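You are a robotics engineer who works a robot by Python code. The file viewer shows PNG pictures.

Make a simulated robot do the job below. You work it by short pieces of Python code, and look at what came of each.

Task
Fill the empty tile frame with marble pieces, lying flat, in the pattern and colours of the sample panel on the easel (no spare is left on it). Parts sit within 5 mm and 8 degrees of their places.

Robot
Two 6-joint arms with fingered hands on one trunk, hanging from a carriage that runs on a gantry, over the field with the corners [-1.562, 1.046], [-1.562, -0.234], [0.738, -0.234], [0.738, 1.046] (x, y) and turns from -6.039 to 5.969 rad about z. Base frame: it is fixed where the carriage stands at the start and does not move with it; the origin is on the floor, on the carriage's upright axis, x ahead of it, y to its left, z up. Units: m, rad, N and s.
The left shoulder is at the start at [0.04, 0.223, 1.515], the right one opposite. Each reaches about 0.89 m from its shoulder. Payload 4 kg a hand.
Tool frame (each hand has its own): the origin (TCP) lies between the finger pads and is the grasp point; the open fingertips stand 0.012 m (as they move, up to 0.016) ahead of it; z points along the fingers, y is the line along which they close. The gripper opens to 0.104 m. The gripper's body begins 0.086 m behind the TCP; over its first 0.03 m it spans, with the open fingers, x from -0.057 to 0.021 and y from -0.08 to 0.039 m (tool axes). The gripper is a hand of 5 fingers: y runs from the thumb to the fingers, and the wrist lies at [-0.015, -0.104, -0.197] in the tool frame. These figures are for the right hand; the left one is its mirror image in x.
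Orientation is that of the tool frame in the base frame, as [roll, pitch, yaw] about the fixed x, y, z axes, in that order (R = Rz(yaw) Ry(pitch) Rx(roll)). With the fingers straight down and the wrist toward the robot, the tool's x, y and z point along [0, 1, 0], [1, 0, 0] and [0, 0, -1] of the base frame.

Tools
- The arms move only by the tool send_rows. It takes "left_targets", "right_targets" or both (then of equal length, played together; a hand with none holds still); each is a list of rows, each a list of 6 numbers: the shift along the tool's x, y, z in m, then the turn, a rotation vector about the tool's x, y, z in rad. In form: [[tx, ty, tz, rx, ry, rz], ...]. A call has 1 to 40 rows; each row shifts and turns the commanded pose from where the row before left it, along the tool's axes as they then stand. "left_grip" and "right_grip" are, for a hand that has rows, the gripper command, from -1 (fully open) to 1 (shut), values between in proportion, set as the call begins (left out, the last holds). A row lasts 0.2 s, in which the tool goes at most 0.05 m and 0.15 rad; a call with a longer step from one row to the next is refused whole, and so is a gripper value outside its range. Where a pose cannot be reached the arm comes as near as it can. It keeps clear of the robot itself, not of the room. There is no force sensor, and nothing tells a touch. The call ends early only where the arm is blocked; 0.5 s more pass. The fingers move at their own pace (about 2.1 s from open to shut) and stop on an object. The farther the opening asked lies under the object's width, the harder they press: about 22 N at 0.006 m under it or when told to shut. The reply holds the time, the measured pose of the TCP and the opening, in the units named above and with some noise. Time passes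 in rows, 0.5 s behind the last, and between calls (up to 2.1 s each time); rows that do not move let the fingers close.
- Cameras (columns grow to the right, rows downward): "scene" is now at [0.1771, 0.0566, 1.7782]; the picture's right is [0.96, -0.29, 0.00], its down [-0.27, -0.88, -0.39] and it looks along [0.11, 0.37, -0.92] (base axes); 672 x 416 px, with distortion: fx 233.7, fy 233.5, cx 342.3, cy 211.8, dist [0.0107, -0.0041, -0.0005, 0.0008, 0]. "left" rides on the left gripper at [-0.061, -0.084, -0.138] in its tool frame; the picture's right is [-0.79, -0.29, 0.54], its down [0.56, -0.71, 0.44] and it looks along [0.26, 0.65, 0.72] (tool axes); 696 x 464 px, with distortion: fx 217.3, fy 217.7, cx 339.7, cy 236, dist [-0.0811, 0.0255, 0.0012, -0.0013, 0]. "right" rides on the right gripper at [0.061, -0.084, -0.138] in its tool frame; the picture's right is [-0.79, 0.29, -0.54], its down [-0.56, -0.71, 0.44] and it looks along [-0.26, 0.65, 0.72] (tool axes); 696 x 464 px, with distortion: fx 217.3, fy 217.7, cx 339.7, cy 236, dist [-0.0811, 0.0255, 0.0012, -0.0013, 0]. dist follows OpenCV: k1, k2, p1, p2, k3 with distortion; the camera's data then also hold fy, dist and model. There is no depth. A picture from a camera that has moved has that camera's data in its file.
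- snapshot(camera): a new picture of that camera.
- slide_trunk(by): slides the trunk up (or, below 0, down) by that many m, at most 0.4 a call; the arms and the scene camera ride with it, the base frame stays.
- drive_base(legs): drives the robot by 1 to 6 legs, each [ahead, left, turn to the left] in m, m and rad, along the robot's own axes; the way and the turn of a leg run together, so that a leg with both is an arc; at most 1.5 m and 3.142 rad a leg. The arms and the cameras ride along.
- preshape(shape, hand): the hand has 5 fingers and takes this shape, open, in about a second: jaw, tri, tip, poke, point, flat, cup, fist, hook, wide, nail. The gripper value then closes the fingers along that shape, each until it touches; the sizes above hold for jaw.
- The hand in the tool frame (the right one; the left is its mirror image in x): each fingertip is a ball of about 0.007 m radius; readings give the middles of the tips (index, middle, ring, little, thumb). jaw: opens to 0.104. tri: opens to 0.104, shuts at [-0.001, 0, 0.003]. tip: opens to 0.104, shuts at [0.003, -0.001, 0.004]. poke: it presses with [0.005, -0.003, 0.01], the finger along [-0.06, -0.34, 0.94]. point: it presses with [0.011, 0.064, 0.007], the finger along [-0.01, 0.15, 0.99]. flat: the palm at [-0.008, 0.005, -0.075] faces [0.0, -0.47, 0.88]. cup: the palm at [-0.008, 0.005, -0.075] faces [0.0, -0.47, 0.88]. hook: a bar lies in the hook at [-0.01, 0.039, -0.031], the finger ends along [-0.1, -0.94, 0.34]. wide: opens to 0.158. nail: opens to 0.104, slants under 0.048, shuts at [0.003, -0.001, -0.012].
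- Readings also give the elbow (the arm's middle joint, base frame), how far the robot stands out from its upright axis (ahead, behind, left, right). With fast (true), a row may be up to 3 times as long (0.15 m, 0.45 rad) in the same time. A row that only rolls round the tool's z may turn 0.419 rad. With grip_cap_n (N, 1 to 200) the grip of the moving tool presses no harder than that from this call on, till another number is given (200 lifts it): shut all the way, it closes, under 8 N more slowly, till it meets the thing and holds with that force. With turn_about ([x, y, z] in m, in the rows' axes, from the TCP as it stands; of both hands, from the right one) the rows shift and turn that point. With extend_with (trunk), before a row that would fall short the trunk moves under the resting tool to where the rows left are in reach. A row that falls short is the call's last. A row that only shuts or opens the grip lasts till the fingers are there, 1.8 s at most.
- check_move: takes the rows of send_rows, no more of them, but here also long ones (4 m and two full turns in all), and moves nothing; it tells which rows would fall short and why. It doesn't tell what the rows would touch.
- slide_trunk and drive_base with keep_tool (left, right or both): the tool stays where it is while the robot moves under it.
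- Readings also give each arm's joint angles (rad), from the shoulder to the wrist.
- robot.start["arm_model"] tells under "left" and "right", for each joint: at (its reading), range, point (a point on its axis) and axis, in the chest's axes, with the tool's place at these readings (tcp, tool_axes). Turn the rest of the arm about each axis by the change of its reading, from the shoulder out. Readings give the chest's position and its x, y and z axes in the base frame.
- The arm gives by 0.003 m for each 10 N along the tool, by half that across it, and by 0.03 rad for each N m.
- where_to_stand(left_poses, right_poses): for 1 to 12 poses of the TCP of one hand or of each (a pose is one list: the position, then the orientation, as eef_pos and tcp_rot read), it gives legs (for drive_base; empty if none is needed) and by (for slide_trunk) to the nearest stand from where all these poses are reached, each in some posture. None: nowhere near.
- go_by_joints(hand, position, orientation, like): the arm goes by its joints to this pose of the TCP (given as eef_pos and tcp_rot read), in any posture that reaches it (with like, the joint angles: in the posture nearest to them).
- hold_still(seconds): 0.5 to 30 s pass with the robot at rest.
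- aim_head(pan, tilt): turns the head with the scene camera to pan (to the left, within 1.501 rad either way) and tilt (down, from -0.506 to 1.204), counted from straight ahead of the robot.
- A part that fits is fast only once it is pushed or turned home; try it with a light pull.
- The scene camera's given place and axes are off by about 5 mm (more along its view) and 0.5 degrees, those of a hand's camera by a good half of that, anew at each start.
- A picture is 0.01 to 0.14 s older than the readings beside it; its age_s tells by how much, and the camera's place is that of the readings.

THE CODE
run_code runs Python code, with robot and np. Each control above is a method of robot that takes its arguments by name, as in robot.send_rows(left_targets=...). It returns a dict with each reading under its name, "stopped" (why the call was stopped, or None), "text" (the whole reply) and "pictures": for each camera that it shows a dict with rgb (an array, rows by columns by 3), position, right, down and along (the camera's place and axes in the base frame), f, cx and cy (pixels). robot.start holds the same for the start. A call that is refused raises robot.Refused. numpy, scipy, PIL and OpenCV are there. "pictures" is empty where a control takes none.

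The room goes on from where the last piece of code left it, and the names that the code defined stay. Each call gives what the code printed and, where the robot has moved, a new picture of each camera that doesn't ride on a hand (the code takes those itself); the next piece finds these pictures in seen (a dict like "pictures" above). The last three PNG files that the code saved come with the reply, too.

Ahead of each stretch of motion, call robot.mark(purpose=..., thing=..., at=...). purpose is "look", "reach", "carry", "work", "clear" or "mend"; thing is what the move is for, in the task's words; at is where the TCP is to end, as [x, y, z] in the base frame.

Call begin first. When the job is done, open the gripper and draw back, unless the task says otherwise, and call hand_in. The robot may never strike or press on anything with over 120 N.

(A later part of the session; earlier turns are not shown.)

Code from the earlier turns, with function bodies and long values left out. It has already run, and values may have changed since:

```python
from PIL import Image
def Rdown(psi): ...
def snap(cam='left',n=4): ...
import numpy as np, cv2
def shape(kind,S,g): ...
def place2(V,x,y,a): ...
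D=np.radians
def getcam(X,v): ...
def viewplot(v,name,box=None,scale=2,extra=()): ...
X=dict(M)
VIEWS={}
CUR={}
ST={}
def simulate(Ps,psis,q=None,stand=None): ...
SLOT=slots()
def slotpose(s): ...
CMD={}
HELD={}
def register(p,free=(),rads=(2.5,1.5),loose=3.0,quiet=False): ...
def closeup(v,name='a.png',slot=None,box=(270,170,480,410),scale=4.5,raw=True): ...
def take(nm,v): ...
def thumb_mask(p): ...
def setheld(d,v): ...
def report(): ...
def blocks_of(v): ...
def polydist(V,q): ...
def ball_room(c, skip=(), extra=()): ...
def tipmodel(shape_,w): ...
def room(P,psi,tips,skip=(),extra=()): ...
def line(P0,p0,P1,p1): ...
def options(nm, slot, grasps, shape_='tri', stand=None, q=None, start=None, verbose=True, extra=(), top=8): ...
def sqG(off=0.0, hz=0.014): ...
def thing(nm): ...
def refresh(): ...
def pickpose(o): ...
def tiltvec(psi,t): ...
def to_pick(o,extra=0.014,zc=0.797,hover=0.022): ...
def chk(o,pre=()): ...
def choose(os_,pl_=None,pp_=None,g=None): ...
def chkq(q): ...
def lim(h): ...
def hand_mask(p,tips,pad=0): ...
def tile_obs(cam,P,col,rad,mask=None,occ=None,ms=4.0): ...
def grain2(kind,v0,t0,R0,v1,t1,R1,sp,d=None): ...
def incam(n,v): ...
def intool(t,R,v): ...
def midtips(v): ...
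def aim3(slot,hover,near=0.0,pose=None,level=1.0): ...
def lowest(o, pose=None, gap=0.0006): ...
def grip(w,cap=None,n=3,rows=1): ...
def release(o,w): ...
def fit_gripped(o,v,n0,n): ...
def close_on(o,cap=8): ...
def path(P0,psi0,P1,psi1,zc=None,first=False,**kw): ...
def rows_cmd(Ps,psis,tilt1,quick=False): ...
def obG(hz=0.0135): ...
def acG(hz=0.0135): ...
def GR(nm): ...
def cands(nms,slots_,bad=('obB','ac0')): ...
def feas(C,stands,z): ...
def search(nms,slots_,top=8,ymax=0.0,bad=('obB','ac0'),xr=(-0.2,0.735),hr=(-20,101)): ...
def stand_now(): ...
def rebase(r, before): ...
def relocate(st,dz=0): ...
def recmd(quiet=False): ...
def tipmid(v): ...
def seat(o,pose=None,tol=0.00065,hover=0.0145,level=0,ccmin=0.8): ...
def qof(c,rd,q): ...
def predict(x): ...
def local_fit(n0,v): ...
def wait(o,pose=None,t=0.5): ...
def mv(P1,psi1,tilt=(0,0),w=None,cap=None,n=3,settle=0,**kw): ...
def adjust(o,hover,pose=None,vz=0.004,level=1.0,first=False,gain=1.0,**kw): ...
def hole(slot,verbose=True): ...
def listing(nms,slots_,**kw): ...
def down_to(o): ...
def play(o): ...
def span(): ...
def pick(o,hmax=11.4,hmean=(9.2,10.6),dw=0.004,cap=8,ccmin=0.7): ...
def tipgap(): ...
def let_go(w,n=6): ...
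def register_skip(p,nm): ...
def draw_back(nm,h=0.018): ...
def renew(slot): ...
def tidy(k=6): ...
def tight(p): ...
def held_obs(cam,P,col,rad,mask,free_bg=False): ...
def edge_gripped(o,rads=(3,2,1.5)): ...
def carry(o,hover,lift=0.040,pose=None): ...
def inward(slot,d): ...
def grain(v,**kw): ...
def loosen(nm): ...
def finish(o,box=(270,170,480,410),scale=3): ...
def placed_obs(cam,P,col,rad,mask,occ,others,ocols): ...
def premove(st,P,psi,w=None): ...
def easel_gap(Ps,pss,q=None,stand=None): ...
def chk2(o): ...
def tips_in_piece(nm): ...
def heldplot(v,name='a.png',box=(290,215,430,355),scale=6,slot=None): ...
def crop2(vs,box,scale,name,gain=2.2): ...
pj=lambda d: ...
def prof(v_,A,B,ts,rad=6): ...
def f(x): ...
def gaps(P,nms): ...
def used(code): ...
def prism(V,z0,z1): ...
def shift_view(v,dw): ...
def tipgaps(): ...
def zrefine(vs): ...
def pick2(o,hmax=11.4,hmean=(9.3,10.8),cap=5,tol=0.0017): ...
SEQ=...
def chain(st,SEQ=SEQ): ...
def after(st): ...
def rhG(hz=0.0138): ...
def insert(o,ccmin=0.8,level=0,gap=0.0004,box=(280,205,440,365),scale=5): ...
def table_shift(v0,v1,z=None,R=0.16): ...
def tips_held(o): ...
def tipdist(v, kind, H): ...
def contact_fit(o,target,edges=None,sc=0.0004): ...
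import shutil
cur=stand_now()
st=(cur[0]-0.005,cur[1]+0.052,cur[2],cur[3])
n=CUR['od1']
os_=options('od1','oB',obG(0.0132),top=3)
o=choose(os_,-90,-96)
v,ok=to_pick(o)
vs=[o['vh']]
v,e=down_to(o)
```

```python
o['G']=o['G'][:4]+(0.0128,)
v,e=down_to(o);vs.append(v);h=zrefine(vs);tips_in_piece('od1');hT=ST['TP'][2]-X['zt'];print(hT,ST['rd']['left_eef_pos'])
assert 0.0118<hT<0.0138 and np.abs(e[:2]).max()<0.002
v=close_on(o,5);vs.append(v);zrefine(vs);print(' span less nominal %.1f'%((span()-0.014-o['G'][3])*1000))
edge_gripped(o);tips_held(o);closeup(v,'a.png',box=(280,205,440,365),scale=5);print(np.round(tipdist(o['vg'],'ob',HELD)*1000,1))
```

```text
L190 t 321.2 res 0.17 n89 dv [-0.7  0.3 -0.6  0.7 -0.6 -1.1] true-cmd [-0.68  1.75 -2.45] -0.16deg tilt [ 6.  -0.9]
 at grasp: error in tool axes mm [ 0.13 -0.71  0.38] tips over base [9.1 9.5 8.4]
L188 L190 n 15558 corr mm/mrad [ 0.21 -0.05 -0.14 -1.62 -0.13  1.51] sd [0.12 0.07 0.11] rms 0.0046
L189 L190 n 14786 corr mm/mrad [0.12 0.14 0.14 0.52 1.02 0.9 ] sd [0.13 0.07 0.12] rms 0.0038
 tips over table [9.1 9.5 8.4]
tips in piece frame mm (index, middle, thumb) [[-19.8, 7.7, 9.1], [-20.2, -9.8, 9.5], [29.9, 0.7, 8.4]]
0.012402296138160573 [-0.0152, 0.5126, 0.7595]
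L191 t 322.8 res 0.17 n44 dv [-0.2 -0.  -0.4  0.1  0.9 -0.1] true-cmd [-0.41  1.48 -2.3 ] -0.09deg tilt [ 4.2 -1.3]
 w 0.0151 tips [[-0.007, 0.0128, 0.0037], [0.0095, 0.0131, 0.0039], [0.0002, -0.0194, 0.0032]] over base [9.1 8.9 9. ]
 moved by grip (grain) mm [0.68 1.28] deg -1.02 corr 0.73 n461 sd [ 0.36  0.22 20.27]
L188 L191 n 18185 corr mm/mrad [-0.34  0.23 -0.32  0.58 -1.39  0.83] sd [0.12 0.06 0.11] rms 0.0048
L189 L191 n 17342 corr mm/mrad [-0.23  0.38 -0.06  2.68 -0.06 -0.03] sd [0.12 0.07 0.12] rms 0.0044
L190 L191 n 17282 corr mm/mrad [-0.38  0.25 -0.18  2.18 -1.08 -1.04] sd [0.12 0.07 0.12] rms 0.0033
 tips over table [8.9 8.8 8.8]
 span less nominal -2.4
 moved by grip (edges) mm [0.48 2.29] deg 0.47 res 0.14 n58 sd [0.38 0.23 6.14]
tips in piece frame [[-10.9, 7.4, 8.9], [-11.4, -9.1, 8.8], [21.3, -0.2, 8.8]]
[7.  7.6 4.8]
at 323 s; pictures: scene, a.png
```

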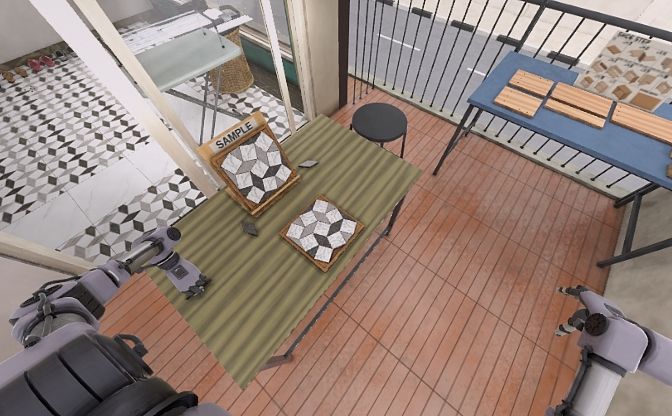

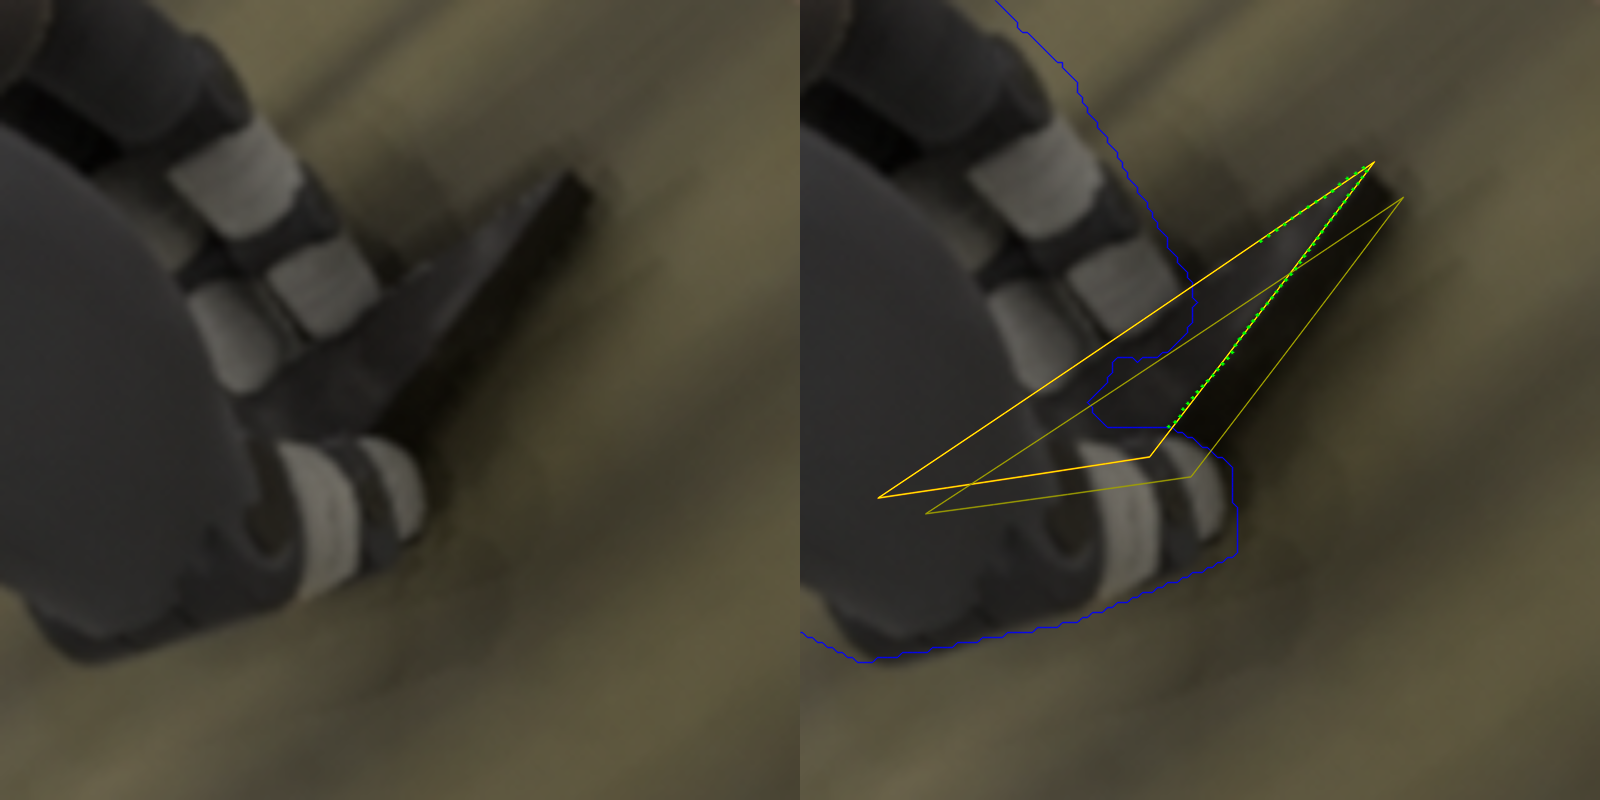

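```python
recmd()
o['pose']=inward(o['slot'],-0.0001);hole(o['slot'])
v,e,cc=carry(o,0.0165,pose=o['pose']);print(play(o),cc)
closeup(v,'a.png',slot=o['slot'],box=(280,205,440,365),scale=5)
```

```text
command frame shifted [-0.   0.1 -0.1 -0.6 -0.6 -0.2]
oB ['C', 'rim', 'D'] offset mm [ 0.3  -0.57] deg -0.08 play 1.68 mm
L192 t 327.1 res 0.14 n724 dv [ 0.2 -0.3 -0.3 -0.1  0.7  0. ] true-cmd [-1.95 -0.42 -1.9 ] 0.08deg tilt [ 1.6 -2.2]
 grain: tips moved [ 0.2 -0.1  0.2] rest mm [-0.01  0.2  -0.03] deg [-0.05 -0.45 -0.47] corr 0.94 n503 sd [ 0.3  0.2  0.3 19.4 23.5 16. ]
 +edges: rest mm [ 0.05  0.16 -0.08] deg [ 0.01 -1.16 -0.11] res 0.57 n43 sd [ 0.2  0.2  0.3 19.  22.3 14.7]
 held vs oB dx,dy mm [-1.56 -1.5 ] deg 0.05 bottom corners over floor [16.7 16.4 16.2]
0.00018072288204910858 0.9369147359844023
at 327 s; pictures: scene, a.png
```

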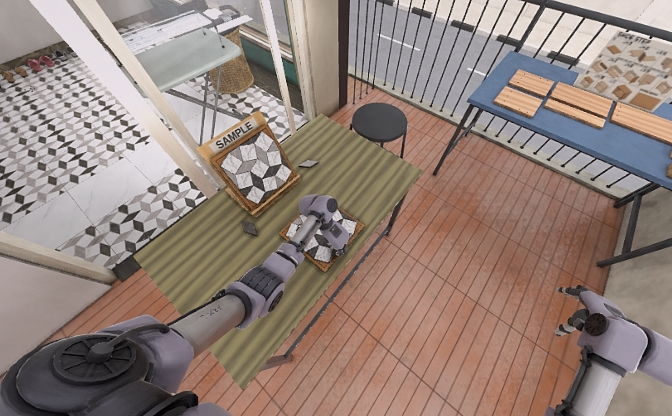

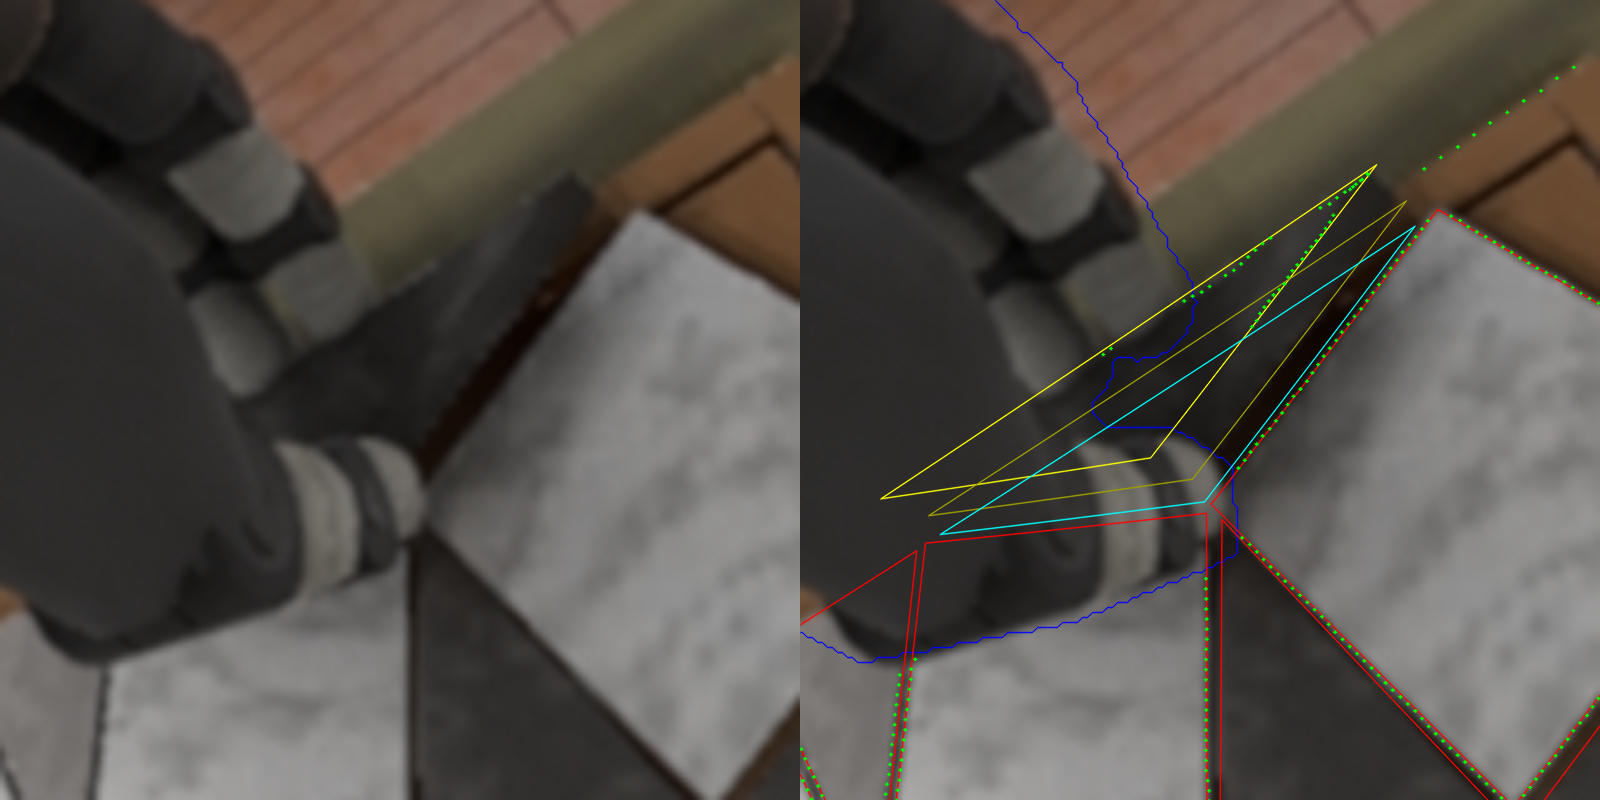

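```python
v,e,cc=adjust(o,0.0140,o['pose'],level=0,gain=0.85);assert cc>0.8
insert(o,gap=-0.0001)
```

```text
L193 t 327.7 res 0.45 n593 dv [-0.3  0.5 -1.  -1.6 -0.1 -1.2] true-cmd [ 0.22 -0.5  -2.04] 0.12deg tilt [ 3.5 -3.7]
 grain: tips moved [ 0.2 -0.1  0.2] rest mm [-0.03  0.19 -0.02] deg [ 0.03 -0.49 -0.66] corr 0.94 n505 sd [ 0.3  0.2  0.3 19.1 23.5 15.5]
 +edges: rest mm [ 0.01  0.16 -0.07] deg [ 0.02 -1.21 -0.39] res 0.53 n46 sd [ 0.2  0.2  0.3 18.8 22.2 14.3]
 held vs oB dx,dy mm [ 1.95 -0.33] deg -0.23 bottom corners over floor [14.1 13.8 13.7]
 held vs oB dx,dy mm [ 1.95 -0.33] deg -0.23 bottom corners over floor [14.1 13.8 13.7]
 play 1.09
L194 t 328.4 res 0.14 n702 dv [-0.5  0.1 -0.5  0.1  0.9 -0. ] true-cmd [-1.18 -0.31 -1.51] -0.05deg tilt [ 3.  -1.5]
 grain: tips moved [ 0.2 -0.1  0.2] rest mm [-0.11  0.17 -0.01] deg [-0.06 -0.61 -0.77] corr 0.93 n505 sd [ 0.3  0.2  0.3 19.3 23.5 15.6]
 +edges: rest mm [-0.08  0.13 -0.06] deg [-0.09 -1.28 -0.52] res 0.52 n48 sd [ 0.2  0.2  0.3 18.9 22.4 14.5]
 held vs oB dx,dy mm [-0.88  0.04] deg -0.37 bottom corners over floor [15.  14.6 14.6]
 play 1.32
L195 t 329.5 res 0.14 n696 dv [ 0.5 -0.7 -0.7 -0.8  0.2 -0. ] true-cmd [-0.94 -0.79 -1.53] -0.29deg tilt [ 3.2 -1.1]
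 grain: tips moved [ 0.2 -0.1  0.2] rest mm [-0.05  0.14 -0.03] deg [-0.09 -0.61 -0.51] corr 0.93 n505 sd [ 0.3  0.2  0.3 19.3 23.5 15.8]
 +edges: rest mm [-0.06  0.1  -0.07] deg [-0.18 -1.44 -0.45] res 0.46 n55 sd [ 0.2  0.2  0.3 18.9 22.  14.5]
 held vs oB dx,dy mm [-0.03 -0.42] deg -0.29 bottom corners over floor [10.7 10.1 10.3]
 play 0.98 tip gaps [array([6.89, 5.86, 0.57]), array([6.95, 5.92, 0.44])]
at 330 s; pictures: scene, b.png
```

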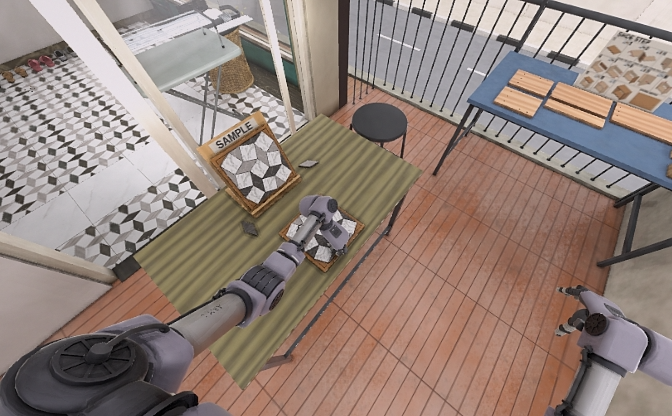

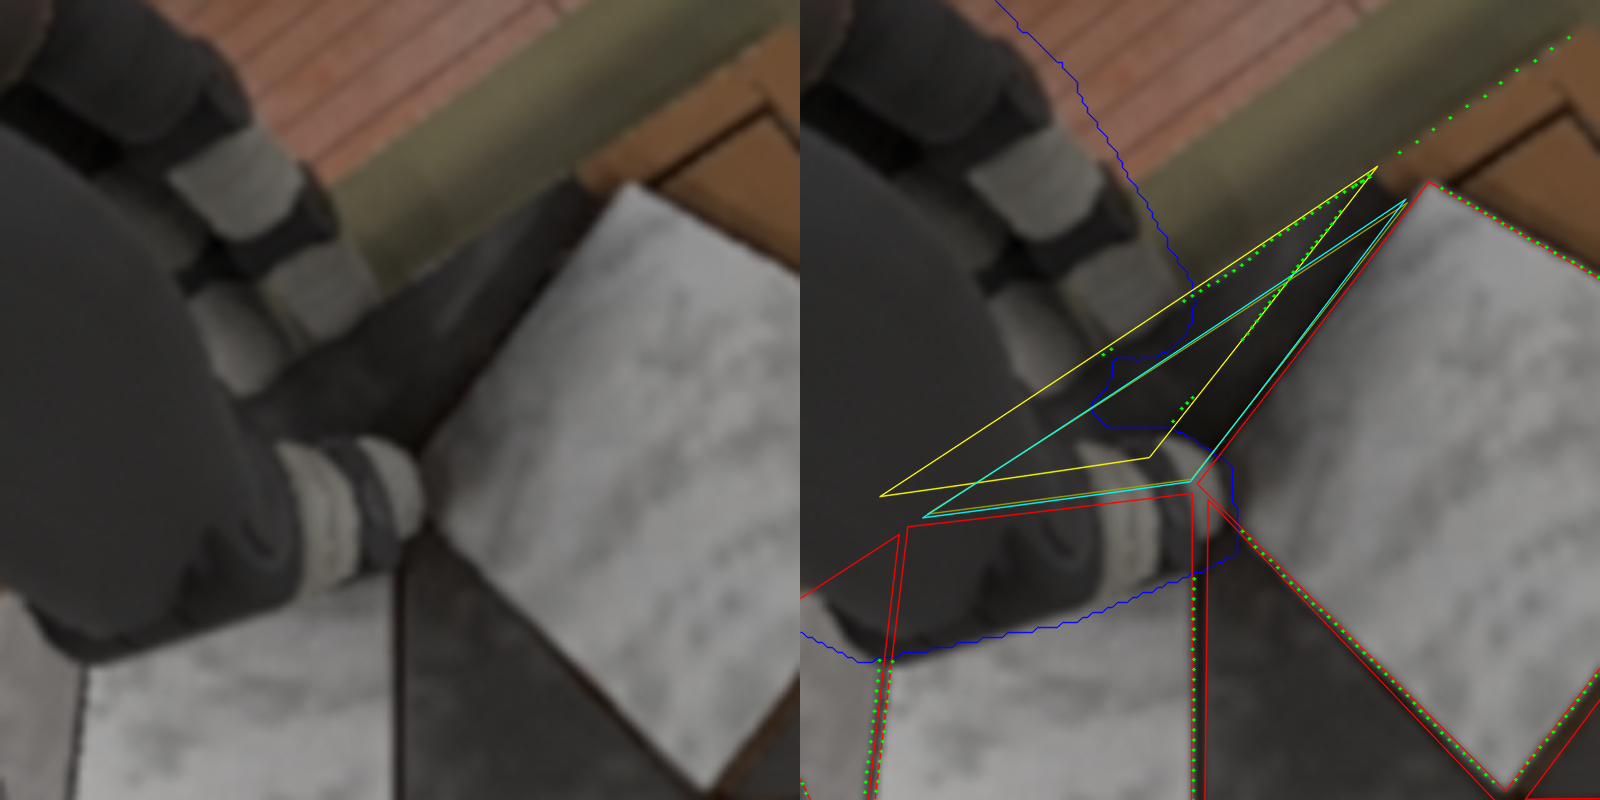

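```python
v,e,cc=adjust(o,0.0094,o['pose'],level=0,gain=0.6);print(play(o),tipgaps())
closeup(v,'b.png',slot=o['slot'],box=(280,205,440,365),scale=5)
```

```text
L196 t 330.3 res 0.14 n702 dv [-0.2  0.8 -0.3  0.1  0.8  0.8] true-cmd [-0.69 -0.18 -1.16] 0.03deg tilt [ 3.2 -0.6]
 grain: tips moved [ 0.2 -0.1  0.2] rest mm [ 0.03  0.08 -0.05] deg [ 0.01 -0.84 -0.46] corr 0.93 n505 sd [ 0.3  0.2  0.3 19.9 23.5 16.6]
 +edges: rest mm [ 0.01  0.05 -0.07] deg [-0.11 -1.35 -0.54] res 0.28 n56 sd [ 0.3  0.2  0.3 19.4 21.2 14.7]
 held vs oB dx,dy mm [0.29 0.5 ] deg 0.12 bottom corners over floor [10.1  9.6  9.7]
0.0011107856850626854 [array([ 6.29,  5.26, -0.05]), array([ 6.35,  5.32, -0.15])]
at 330 s; pictures: scene, b.png
```

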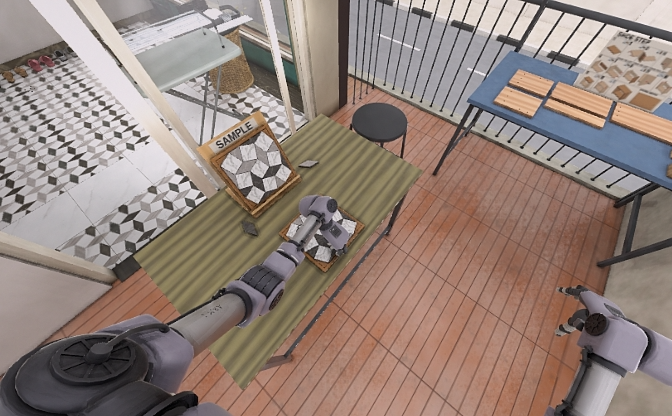

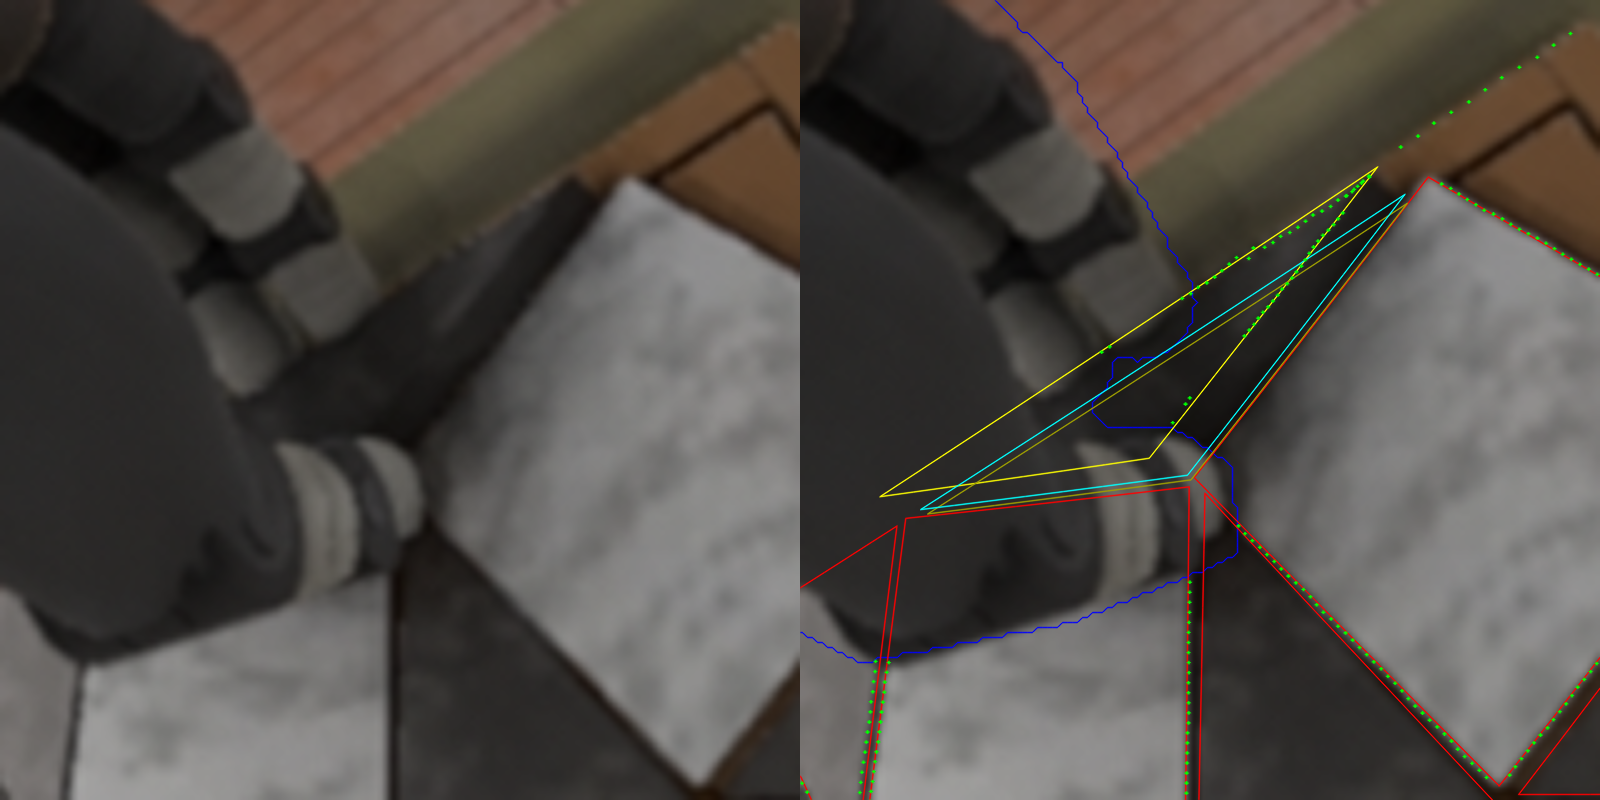

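```python
release(o,0.0255);closeup(ST['v'],'b.png',slot=o['slot'],box=(280,205,440,365),scale=5)
```

```text
L197 t 331.8 res 0.14 n733 dv [-0.1  0.9 -0.4  0.4  0.3  0.5] true-cmd [-0.67 -0.11 -1.09] 0.02deg tilt [ 3.6 -0.1]
 moved on release mm [ 0.93 -0.31] deg 0.92 corr 0.80 n516
 free fit: height mm -0.63 (1.57) tilt deg [ 0.5 -2.1] [2.3 3.7] corr 0.80
at 332 s; pictures: scene, b.png
```

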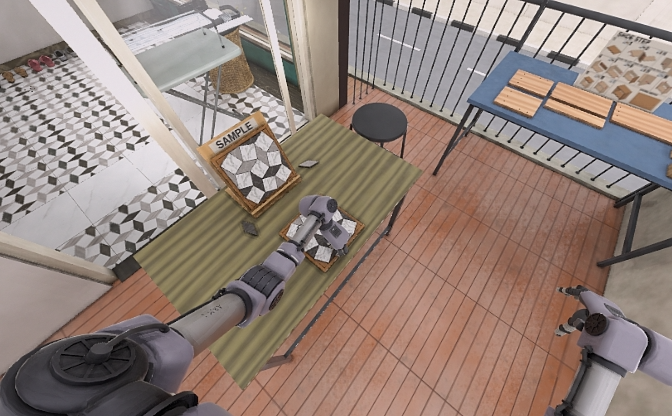

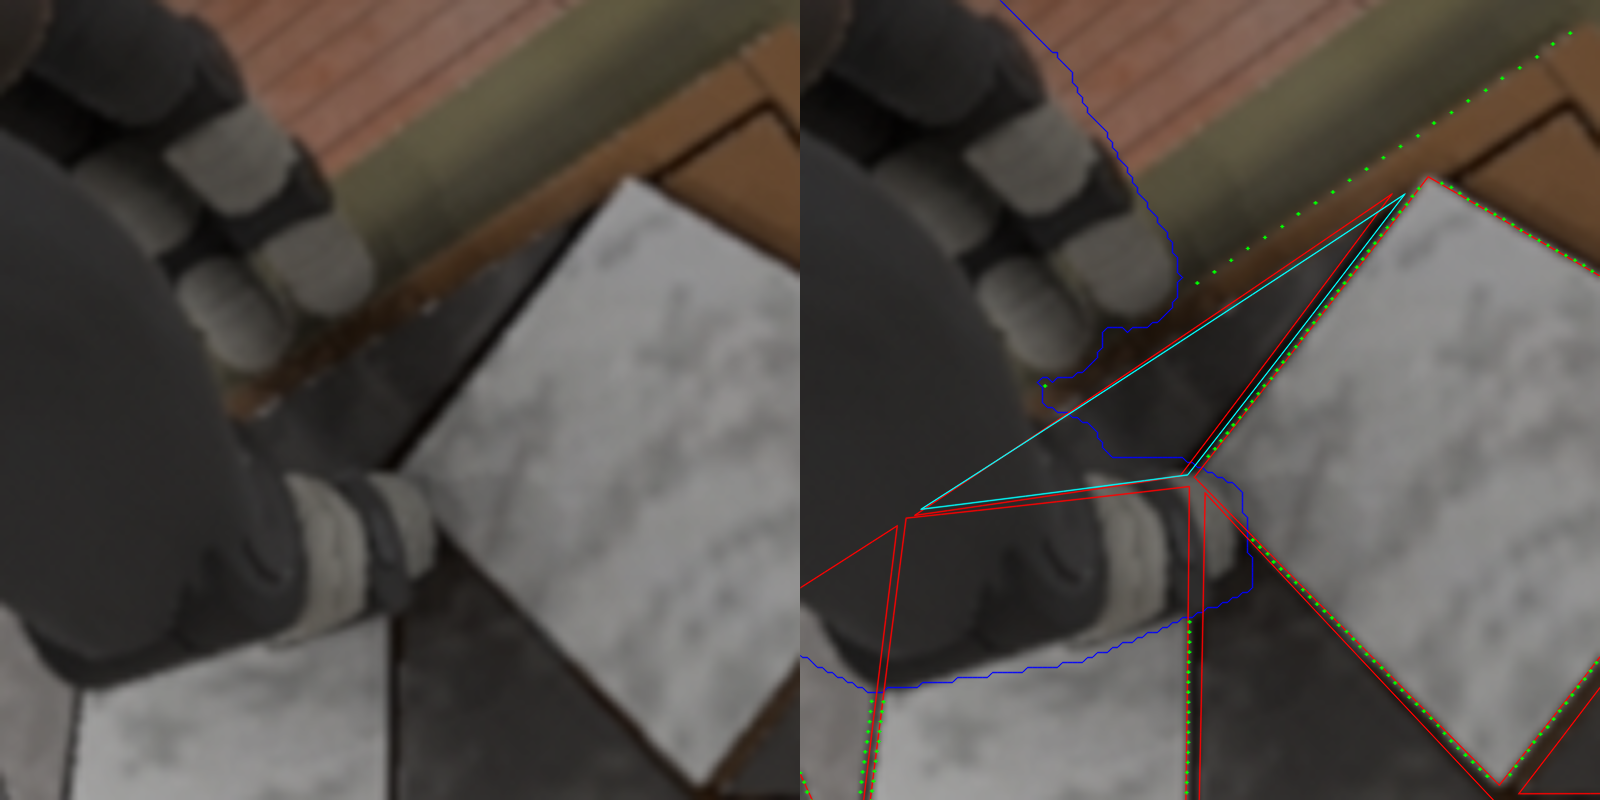

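```python
v=ST['v'];cam=getcam(X,v);m=VIEWS[v]['mask']>0
co=ST['TR'].T@(cam.o-ST['TP']);cR=cam.R@ST['TR']
g=np.linspace(-0.122,0.122,13);G=np.stack(np.meshgrid(g,g),-1).reshape(-1,2)+[0.4531,0.3127];PF=np.c_[G,np.full(len(G),0.7666)]
def vis(P,ps):
    R=Rdown(ps);c=((PF-P)@R-co)@cR.T;W=c@cam.R+cam.o;u=cam.proj(W)
    ok=(c[:,2]>0.03)&(u[:,0]>3)&(u[:,0]<692)&(u[:,1]>3)&(u[:,1]<460)&(np.hypot(c[:,0],c[:,1])<2.2*c[:,2]);k=np.where(ok)[0];ok[k]&=~m[u[k,1].astype(int),u[k,0].astype(int)]
    return ok.mean(),np.linalg.norm(c,axis=1).mean()
R_=[]
for x_ in np.arange(0.1,0.7,0.03):
    for y_ in np.arange(0.1,0.45,0.03):
        for z_ in (0.88,0.92,0.96):
            for ps in range(-90,91,15):
                f_,d_=vis(np.array([x_,y_,z_]),D(ps))
                if f_>0.985: R_.append((d_+0.0005*abs(ps+90),d_,x_,y_,z_,ps))
R_.sort();out=0
for r_ in R_:
    if r_[2]>0.3 and r_[3]>0.16: continue
    Ps,pss=line(CMD['P']+[0,0,0.03],CMD['psi'],np.array(r_[2:5]),D(r_[5]));sm=simulate(Ps,pss)
    if sm is not None: print(np.round(r_,3),[np.round(s,2) for s in sm[1:]] if isinstance(sm,tuple) else {k:np.round(s,2) for k,s in sm.items() if k!='q'});out+=1
    if out>14: break
print(len(R_))
```

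```text
[ 0.398  0.331  0.28   0.37   0.88  45.   ] {'margin': np.float64(0.32), 'sv': np.float64(0.11), 'travel': np.float64(6.54), 'step': np.float64(0.32)}
[ 0.403  0.343  0.28   0.4    0.88  30.   ] {'margin': np.float64(0.33), 'sv': np.float64(0.1), 'travel': np.float64(6.46), 'step': np.float64(0.32)}
[ 0.403  0.336  0.28   0.34   0.88  45.   ] {'margin': np.float64(0.32), 'sv': np.float64(0.11), 'travel': np.float64(6.53), 'step': np.float64(0.32)}
[ 0.405  0.345  0.28   0.37   0.88  30.   ] {'margin': np.float64(0.33), 'sv': np.float64(0.1), 'travel': np.float64(6.3), 'step': np.float64(0.32)}
[ 0.405  0.33   0.28   0.31   0.88  60.   ] {'margin': np.float64(0.14), 'sv': np.float64(0.11), 'travel': np.float64(7.0), 'step': np.float64(0.31)}
[ 0.41   0.357  0.28   0.4    0.88  15.   ] {'margin': np.float64(0.34), 'sv': np.float64(0.09), 'travel': np.float64(6.29), 'step': np.float64(0.32)}
[ 0.412  0.359  0.28   0.43   0.88  15.   ] {'margin': np.float64(0.34), 'sv': np.float64(0.08), 'travel': np.float64(6.45), 'step': np.float64(0.31)}
[ 0.415  0.34   0.28   0.28   0.88  60.   ] {'margin': np.float64(0.02), 'sv': np.float64(0.11), 'travel': np.float64(7.06), 'step': np.float64(0.32)}
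[ 0.416  0.348  0.25   0.37   0.88  45.   ] {'margin': np.float64(0.32), 'sv': np.float64(0.1), 'travel': np.float64(6.83), 'step': np.float64(0.33)}
[0.418 0.373 0.28  0.43  0.88  0.   ] {'margin': np.float64(0.36), 'sv': np.float64(0.07), 'travel': np.float64(6.18), 'step': np.float64(0.35)}
[ 0.421  0.346  0.25   0.31   0.88  60.   ] {'margin': np.float64(0.16), 'sv': np.float64(0.11), 'travel': np.float64(7.16), 'step': np.float64(0.32)}
[ 0.421  0.353  0.25   0.34   0.88  45.   ] {'margin': np.float64(0.32), 'sv': np.float64(0.11), 'travel': np.float64(6.78), 'step': np.float64(0.33)}
[ 0.422  0.362  0.25   0.4    0.88  30.   ] {'margin': np.float64(0.33), 'sv': np.float64(0.08), 'travel': np.float64(6.93), 'step': np.float64(0.33)}
[ 0.423  0.363  0.25   0.43   0.88  30.   ] {'margin': np.float64(0.34), 'sv': np.float64(0.08), 'travel': np.float64(7.12), 'step': np.float64(0.32)}
[ 0.424  0.364  0.25   0.37   0.88  30.   ] {'margin': np.float64(0.33), 'sv': np.float64(0.09), 'travel': np.float64(6.7), 'step': np.float64(0.33)}
912
at 332 s; pictures: none, as the robot has not moved
```

```python
loosen(o['nm']);finish(o,box=(270,190,450,380),scale=4.4);shutil.copy('a.png','c.png')
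Pe=np.array([0.21,0.34,0.89]);pe=D(45);print(vis(Pe,pe))
Ps,pss=path(CMD['P'],CMD['psi'],Pe,pe);g_=easel_gap(Ps,pss);print(g_,len(Ps),np.round(Ps[:4],3));assert g_[0]>0.04
robot.mark(purpose='clear',thing='tile frame',at=Pe.tolist())
p=mv(Pe,pe,w=0.104,cap=200,n=10,settle=1);v=register(p);print(ST['rd']['left_grip_width'],ST['rd']['stopped'])
Image.fromarray(VIEWS[v]['rgb']).resize((1392,928),Image.BICUBIC).save('a.png');viewplot(v,'b.png')
```

```text
L198 t 332.9 res 0.14 n794 dv [-0.3 -0.5  0.   0.3 -0.  -1.5] true-cmd [-1.04  0.18 -1.51] -0.00deg tilt [ 3.2 -0.7]
 since release mm [-0.27 -0.19] deg 0.13 corr 0.75 n480
s11 A dx,dy mm [0.27 0.14] deg -0.39
s02 B dx,dy mm [-0.46  0.39] deg -0.30
s00 C dx,dy mm [ 0.41 -0.42] deg -0.19
s10 D dx,dy mm [-0.59 -0.02] deg -0.58
s21 G dx,dy mm [0.29 0.54] deg -0.04
s01 E dx,dy mm [-0.48  0.93] deg -0.49
s12 H dx,dy mm [0.17 0.28] deg -0.08
s20 F dx,dy mm [ 0.2  -0.54] deg -0.34
LR rd3 dx,dy mm [-1.75 -0.62] deg -1.66
aT ag2 dx,dy mm [-0.42 -0.5 ] deg -0.92
s22 I dx,dy mm [-0.15 -0.2 ] deg -0.00
oR od3 dx,dy mm [ 0.61 -1.69] deg -1.64
UR rg3 dx,dy mm [0.1 0.9] deg -0.70
aR ag3 dx,dy mm [1.12 0.74] deg 0.40
oT od2 dx,dy mm [0.26 0.06] deg -0.86
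UL rg1 dx,dy mm [0.54 0.29] deg -0.97
aL ad1 dx,dy mm [ 0.81 -0.27] deg 0.18
oL og1 dx,dy mm [0.14 0.52] deg 0.49
LL rd1 dx,dy mm [-0.23  0.5 ] deg -1.50
aB ag1 dx,dy mm [-0.27  0.43] deg -0.59
oB od1 dx,dy mm [ 1.51 -1.1 ] deg -1.16
(np.float64(1.0), np.float64(0.38555421433395526))
(np.float64(0.209), 12) 22 [[0.414 0.206 0.797]
 [0.411 0.208 0.798]
 [0.405 0.212 0.801]
 [0.397 0.217 0.804]]
L199 t 337.7 res 0.18 n1233 dv [-0.   0.8 -1.1 -0.3 -0.8  1.4] true-cmd [-1.05  0.43 -2.32] -0.16deg tilt [3.2 2.8]
0.1033 None
at 338 s; pictures: scene, c.png, a.png, b.png
```

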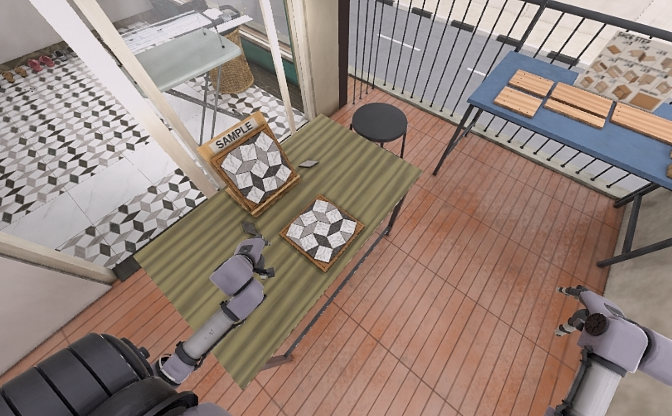

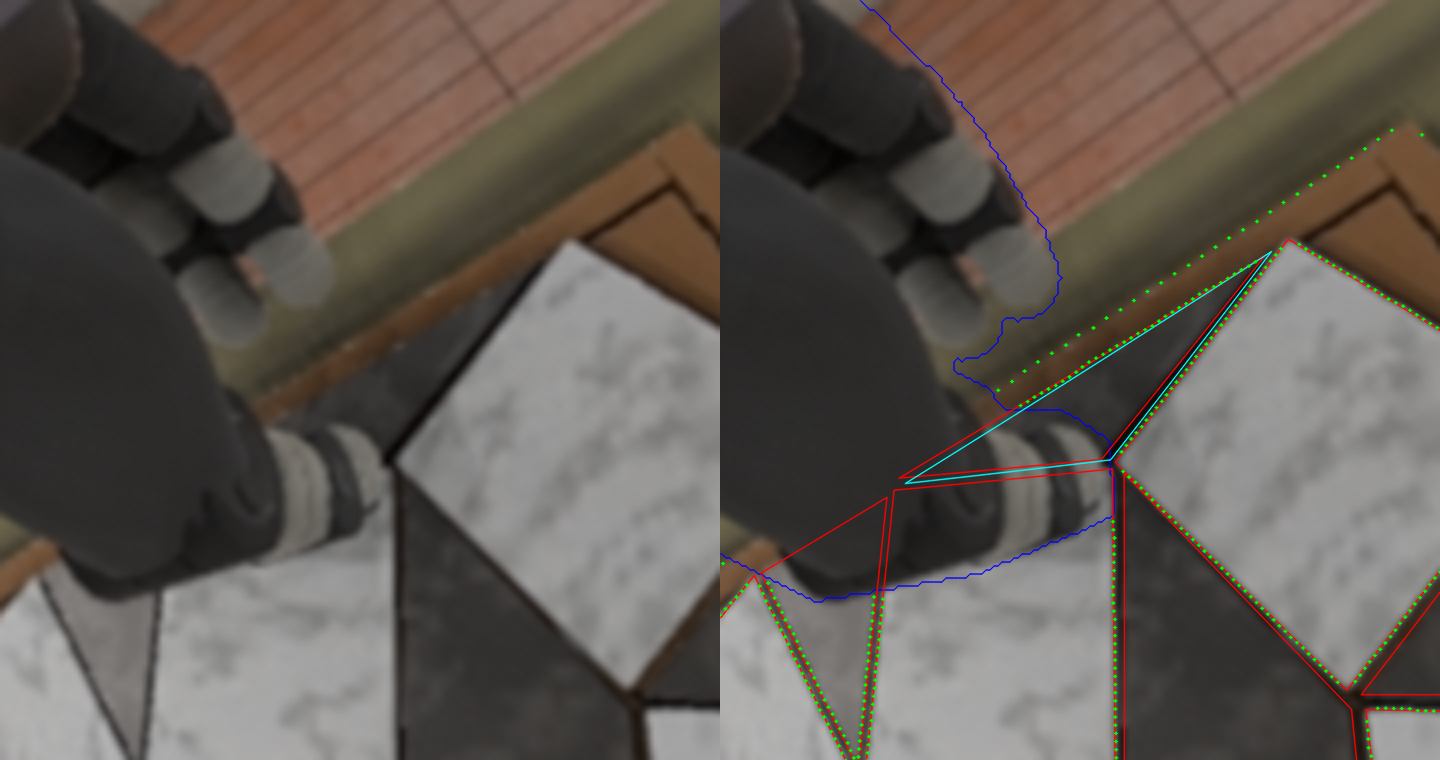

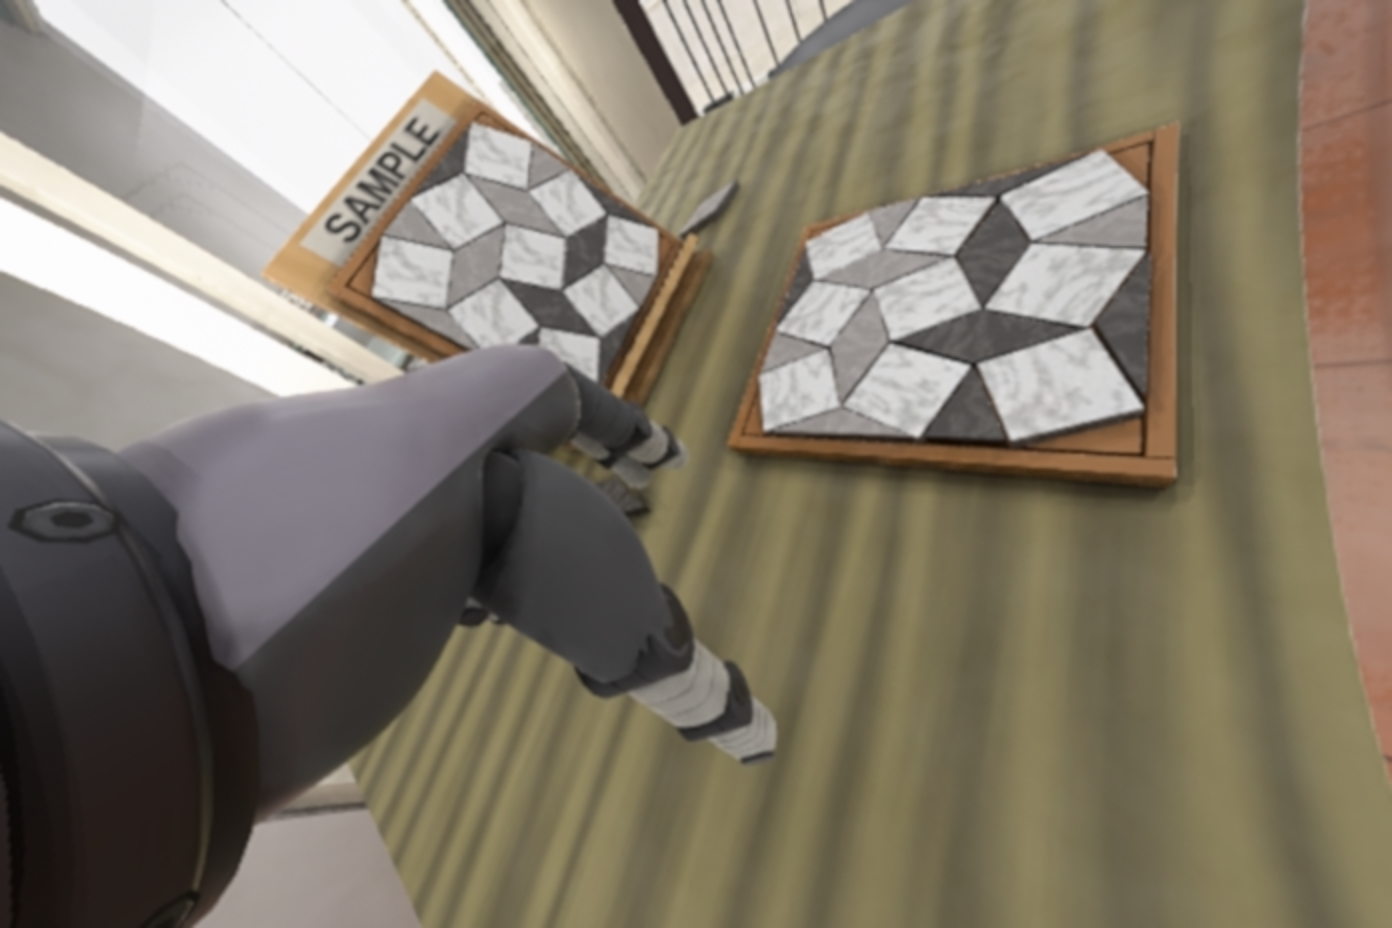

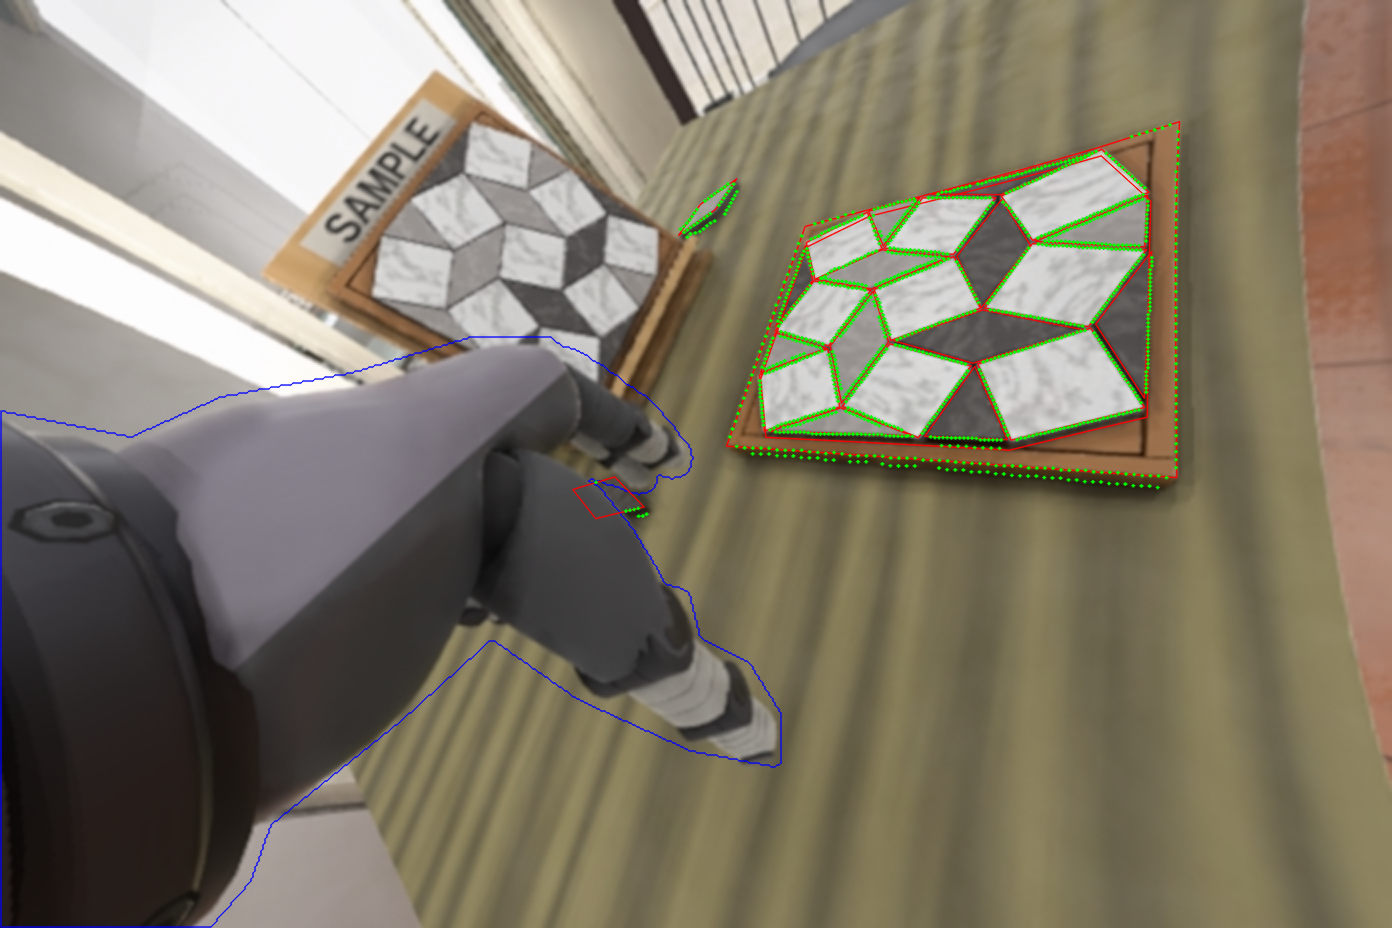

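```python
cam=getcam(X,v);N=560;g=np.linspace(-0.14,0.14,N);GX,GY=np.meshgrid(g,-g);c_=slotpose('s11')[:2]
PW=np.c_[GX.ravel()+c_[0],GY.ravel()+c_[1],np.full(N*N,X['zf']+X['th'])];u=cam.proj(PW).astype(np.float32).reshape(N,N,2)
A_=cv2.remap(VIEWS[v]['rgb'],u[...,0],u[...,1],cv2.INTER_CUBIC);B_=A_.copy()
for s in SLOT:
    V=place2(shape(SLOT[s][0],X['S'],X['g']),*slotpose(s));q_=np.c_[(V[:,0]-c_[0]+0.14),(0.14-(V[:,1]-c_[1]))]/0.28*(N-1)
    cv2.polylines(B_,[np.round(q_*16).astype(np.int32)],True,(255,0,0),1,cv2.LINE_AA,4)
ps_=snap('scene',10)
def rect(im,quad):
    H=cv2.getPerspectiveTransform(np.float32([[24,24],[N-24,24],[N-24,N-24],[24,N-24]]),np.float32(quad));return cv2.warpPerspective(im,H,(N,N),flags=cv2.INTER_CUBIC|cv2.WARP_INVERSE_MAP)
S1=rect(ps_['rgb'],[[209,163],[265,124],[300,178],[254,214]])
F1=rect(ps_['rgb'],[[280,235],[323,195],[364,225],[325,271]])
S2=rect(VIEWS[v]['rgb'],np.array([[330,292],[478,106],[684,236],[598,424]])/2)
Image.fromarray(np.vstack([np.hstack([S2,A_,B_]),np.hstack([S1,F1,np.zeros_like(F1)])])).save('a.png')
tidy(2);report()
for nm in ('rg2','rd2'):
    print(nm,CUR[nm],np.round([X[CUR[nm]+'x'],X[CUR[nm]+'y']],3))
```

```text
s11 A dx,dy mm [0.27 0.14] deg -0.38
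s02 B dx,dy mm [-0.46  0.4 ] deg -0.29
s00 C dx,dy mm [ 0.38 -0.41] deg -0.22
s10 D dx,dy mm [-0.61 -0.02] deg -0.61
s21 G dx,dy mm [0.29 0.54] deg -0.04
s01 E dx,dy mm [-0.48  0.93] deg -0.50
s12 H dx,dy mm [0.17 0.28] deg -0.08
s20 F dx,dy mm [ 0.2  -0.52] deg -0.33
LR rd3 dx,dy mm [-1.75 -0.62] deg -1.66
aT ag2 dx,dy mm [-0.42 -0.5 ] deg -0.92
s22 I dx,dy mm [-0.15 -0.2 ] deg -0.01
oR od3 dx,dy mm [ 0.58 -2.14] deg -1.65
UR rg3 dx,dy mm [0.1 0.9] deg -0.70
aR ag3 dx,dy mm [1.12 0.74] deg 0.40
oT od2 dx,dy mm [0.26 0.06] deg -0.87
UL rg1 dx,dy mm [0.54 0.29] deg -0.97
aL ad1 dx,dy mm [ 0.8  -0.27] deg 0.19
oL og1 dx,dy mm [0.13 0.53] deg 0.50
LL rd1 dx,dy mm [-0.23  0.5 ] deg -1.50
aB ag1 dx,dy mm [-0.26  0.4 ] deg -0.55
oB od1 dx,dy mm [ 1.49 -1.26] deg -1.29
rg2 rg2 [0.683 0.607]
rd2 rd2 [0.264 0.556]
at 338 s; pictures: a.png
```

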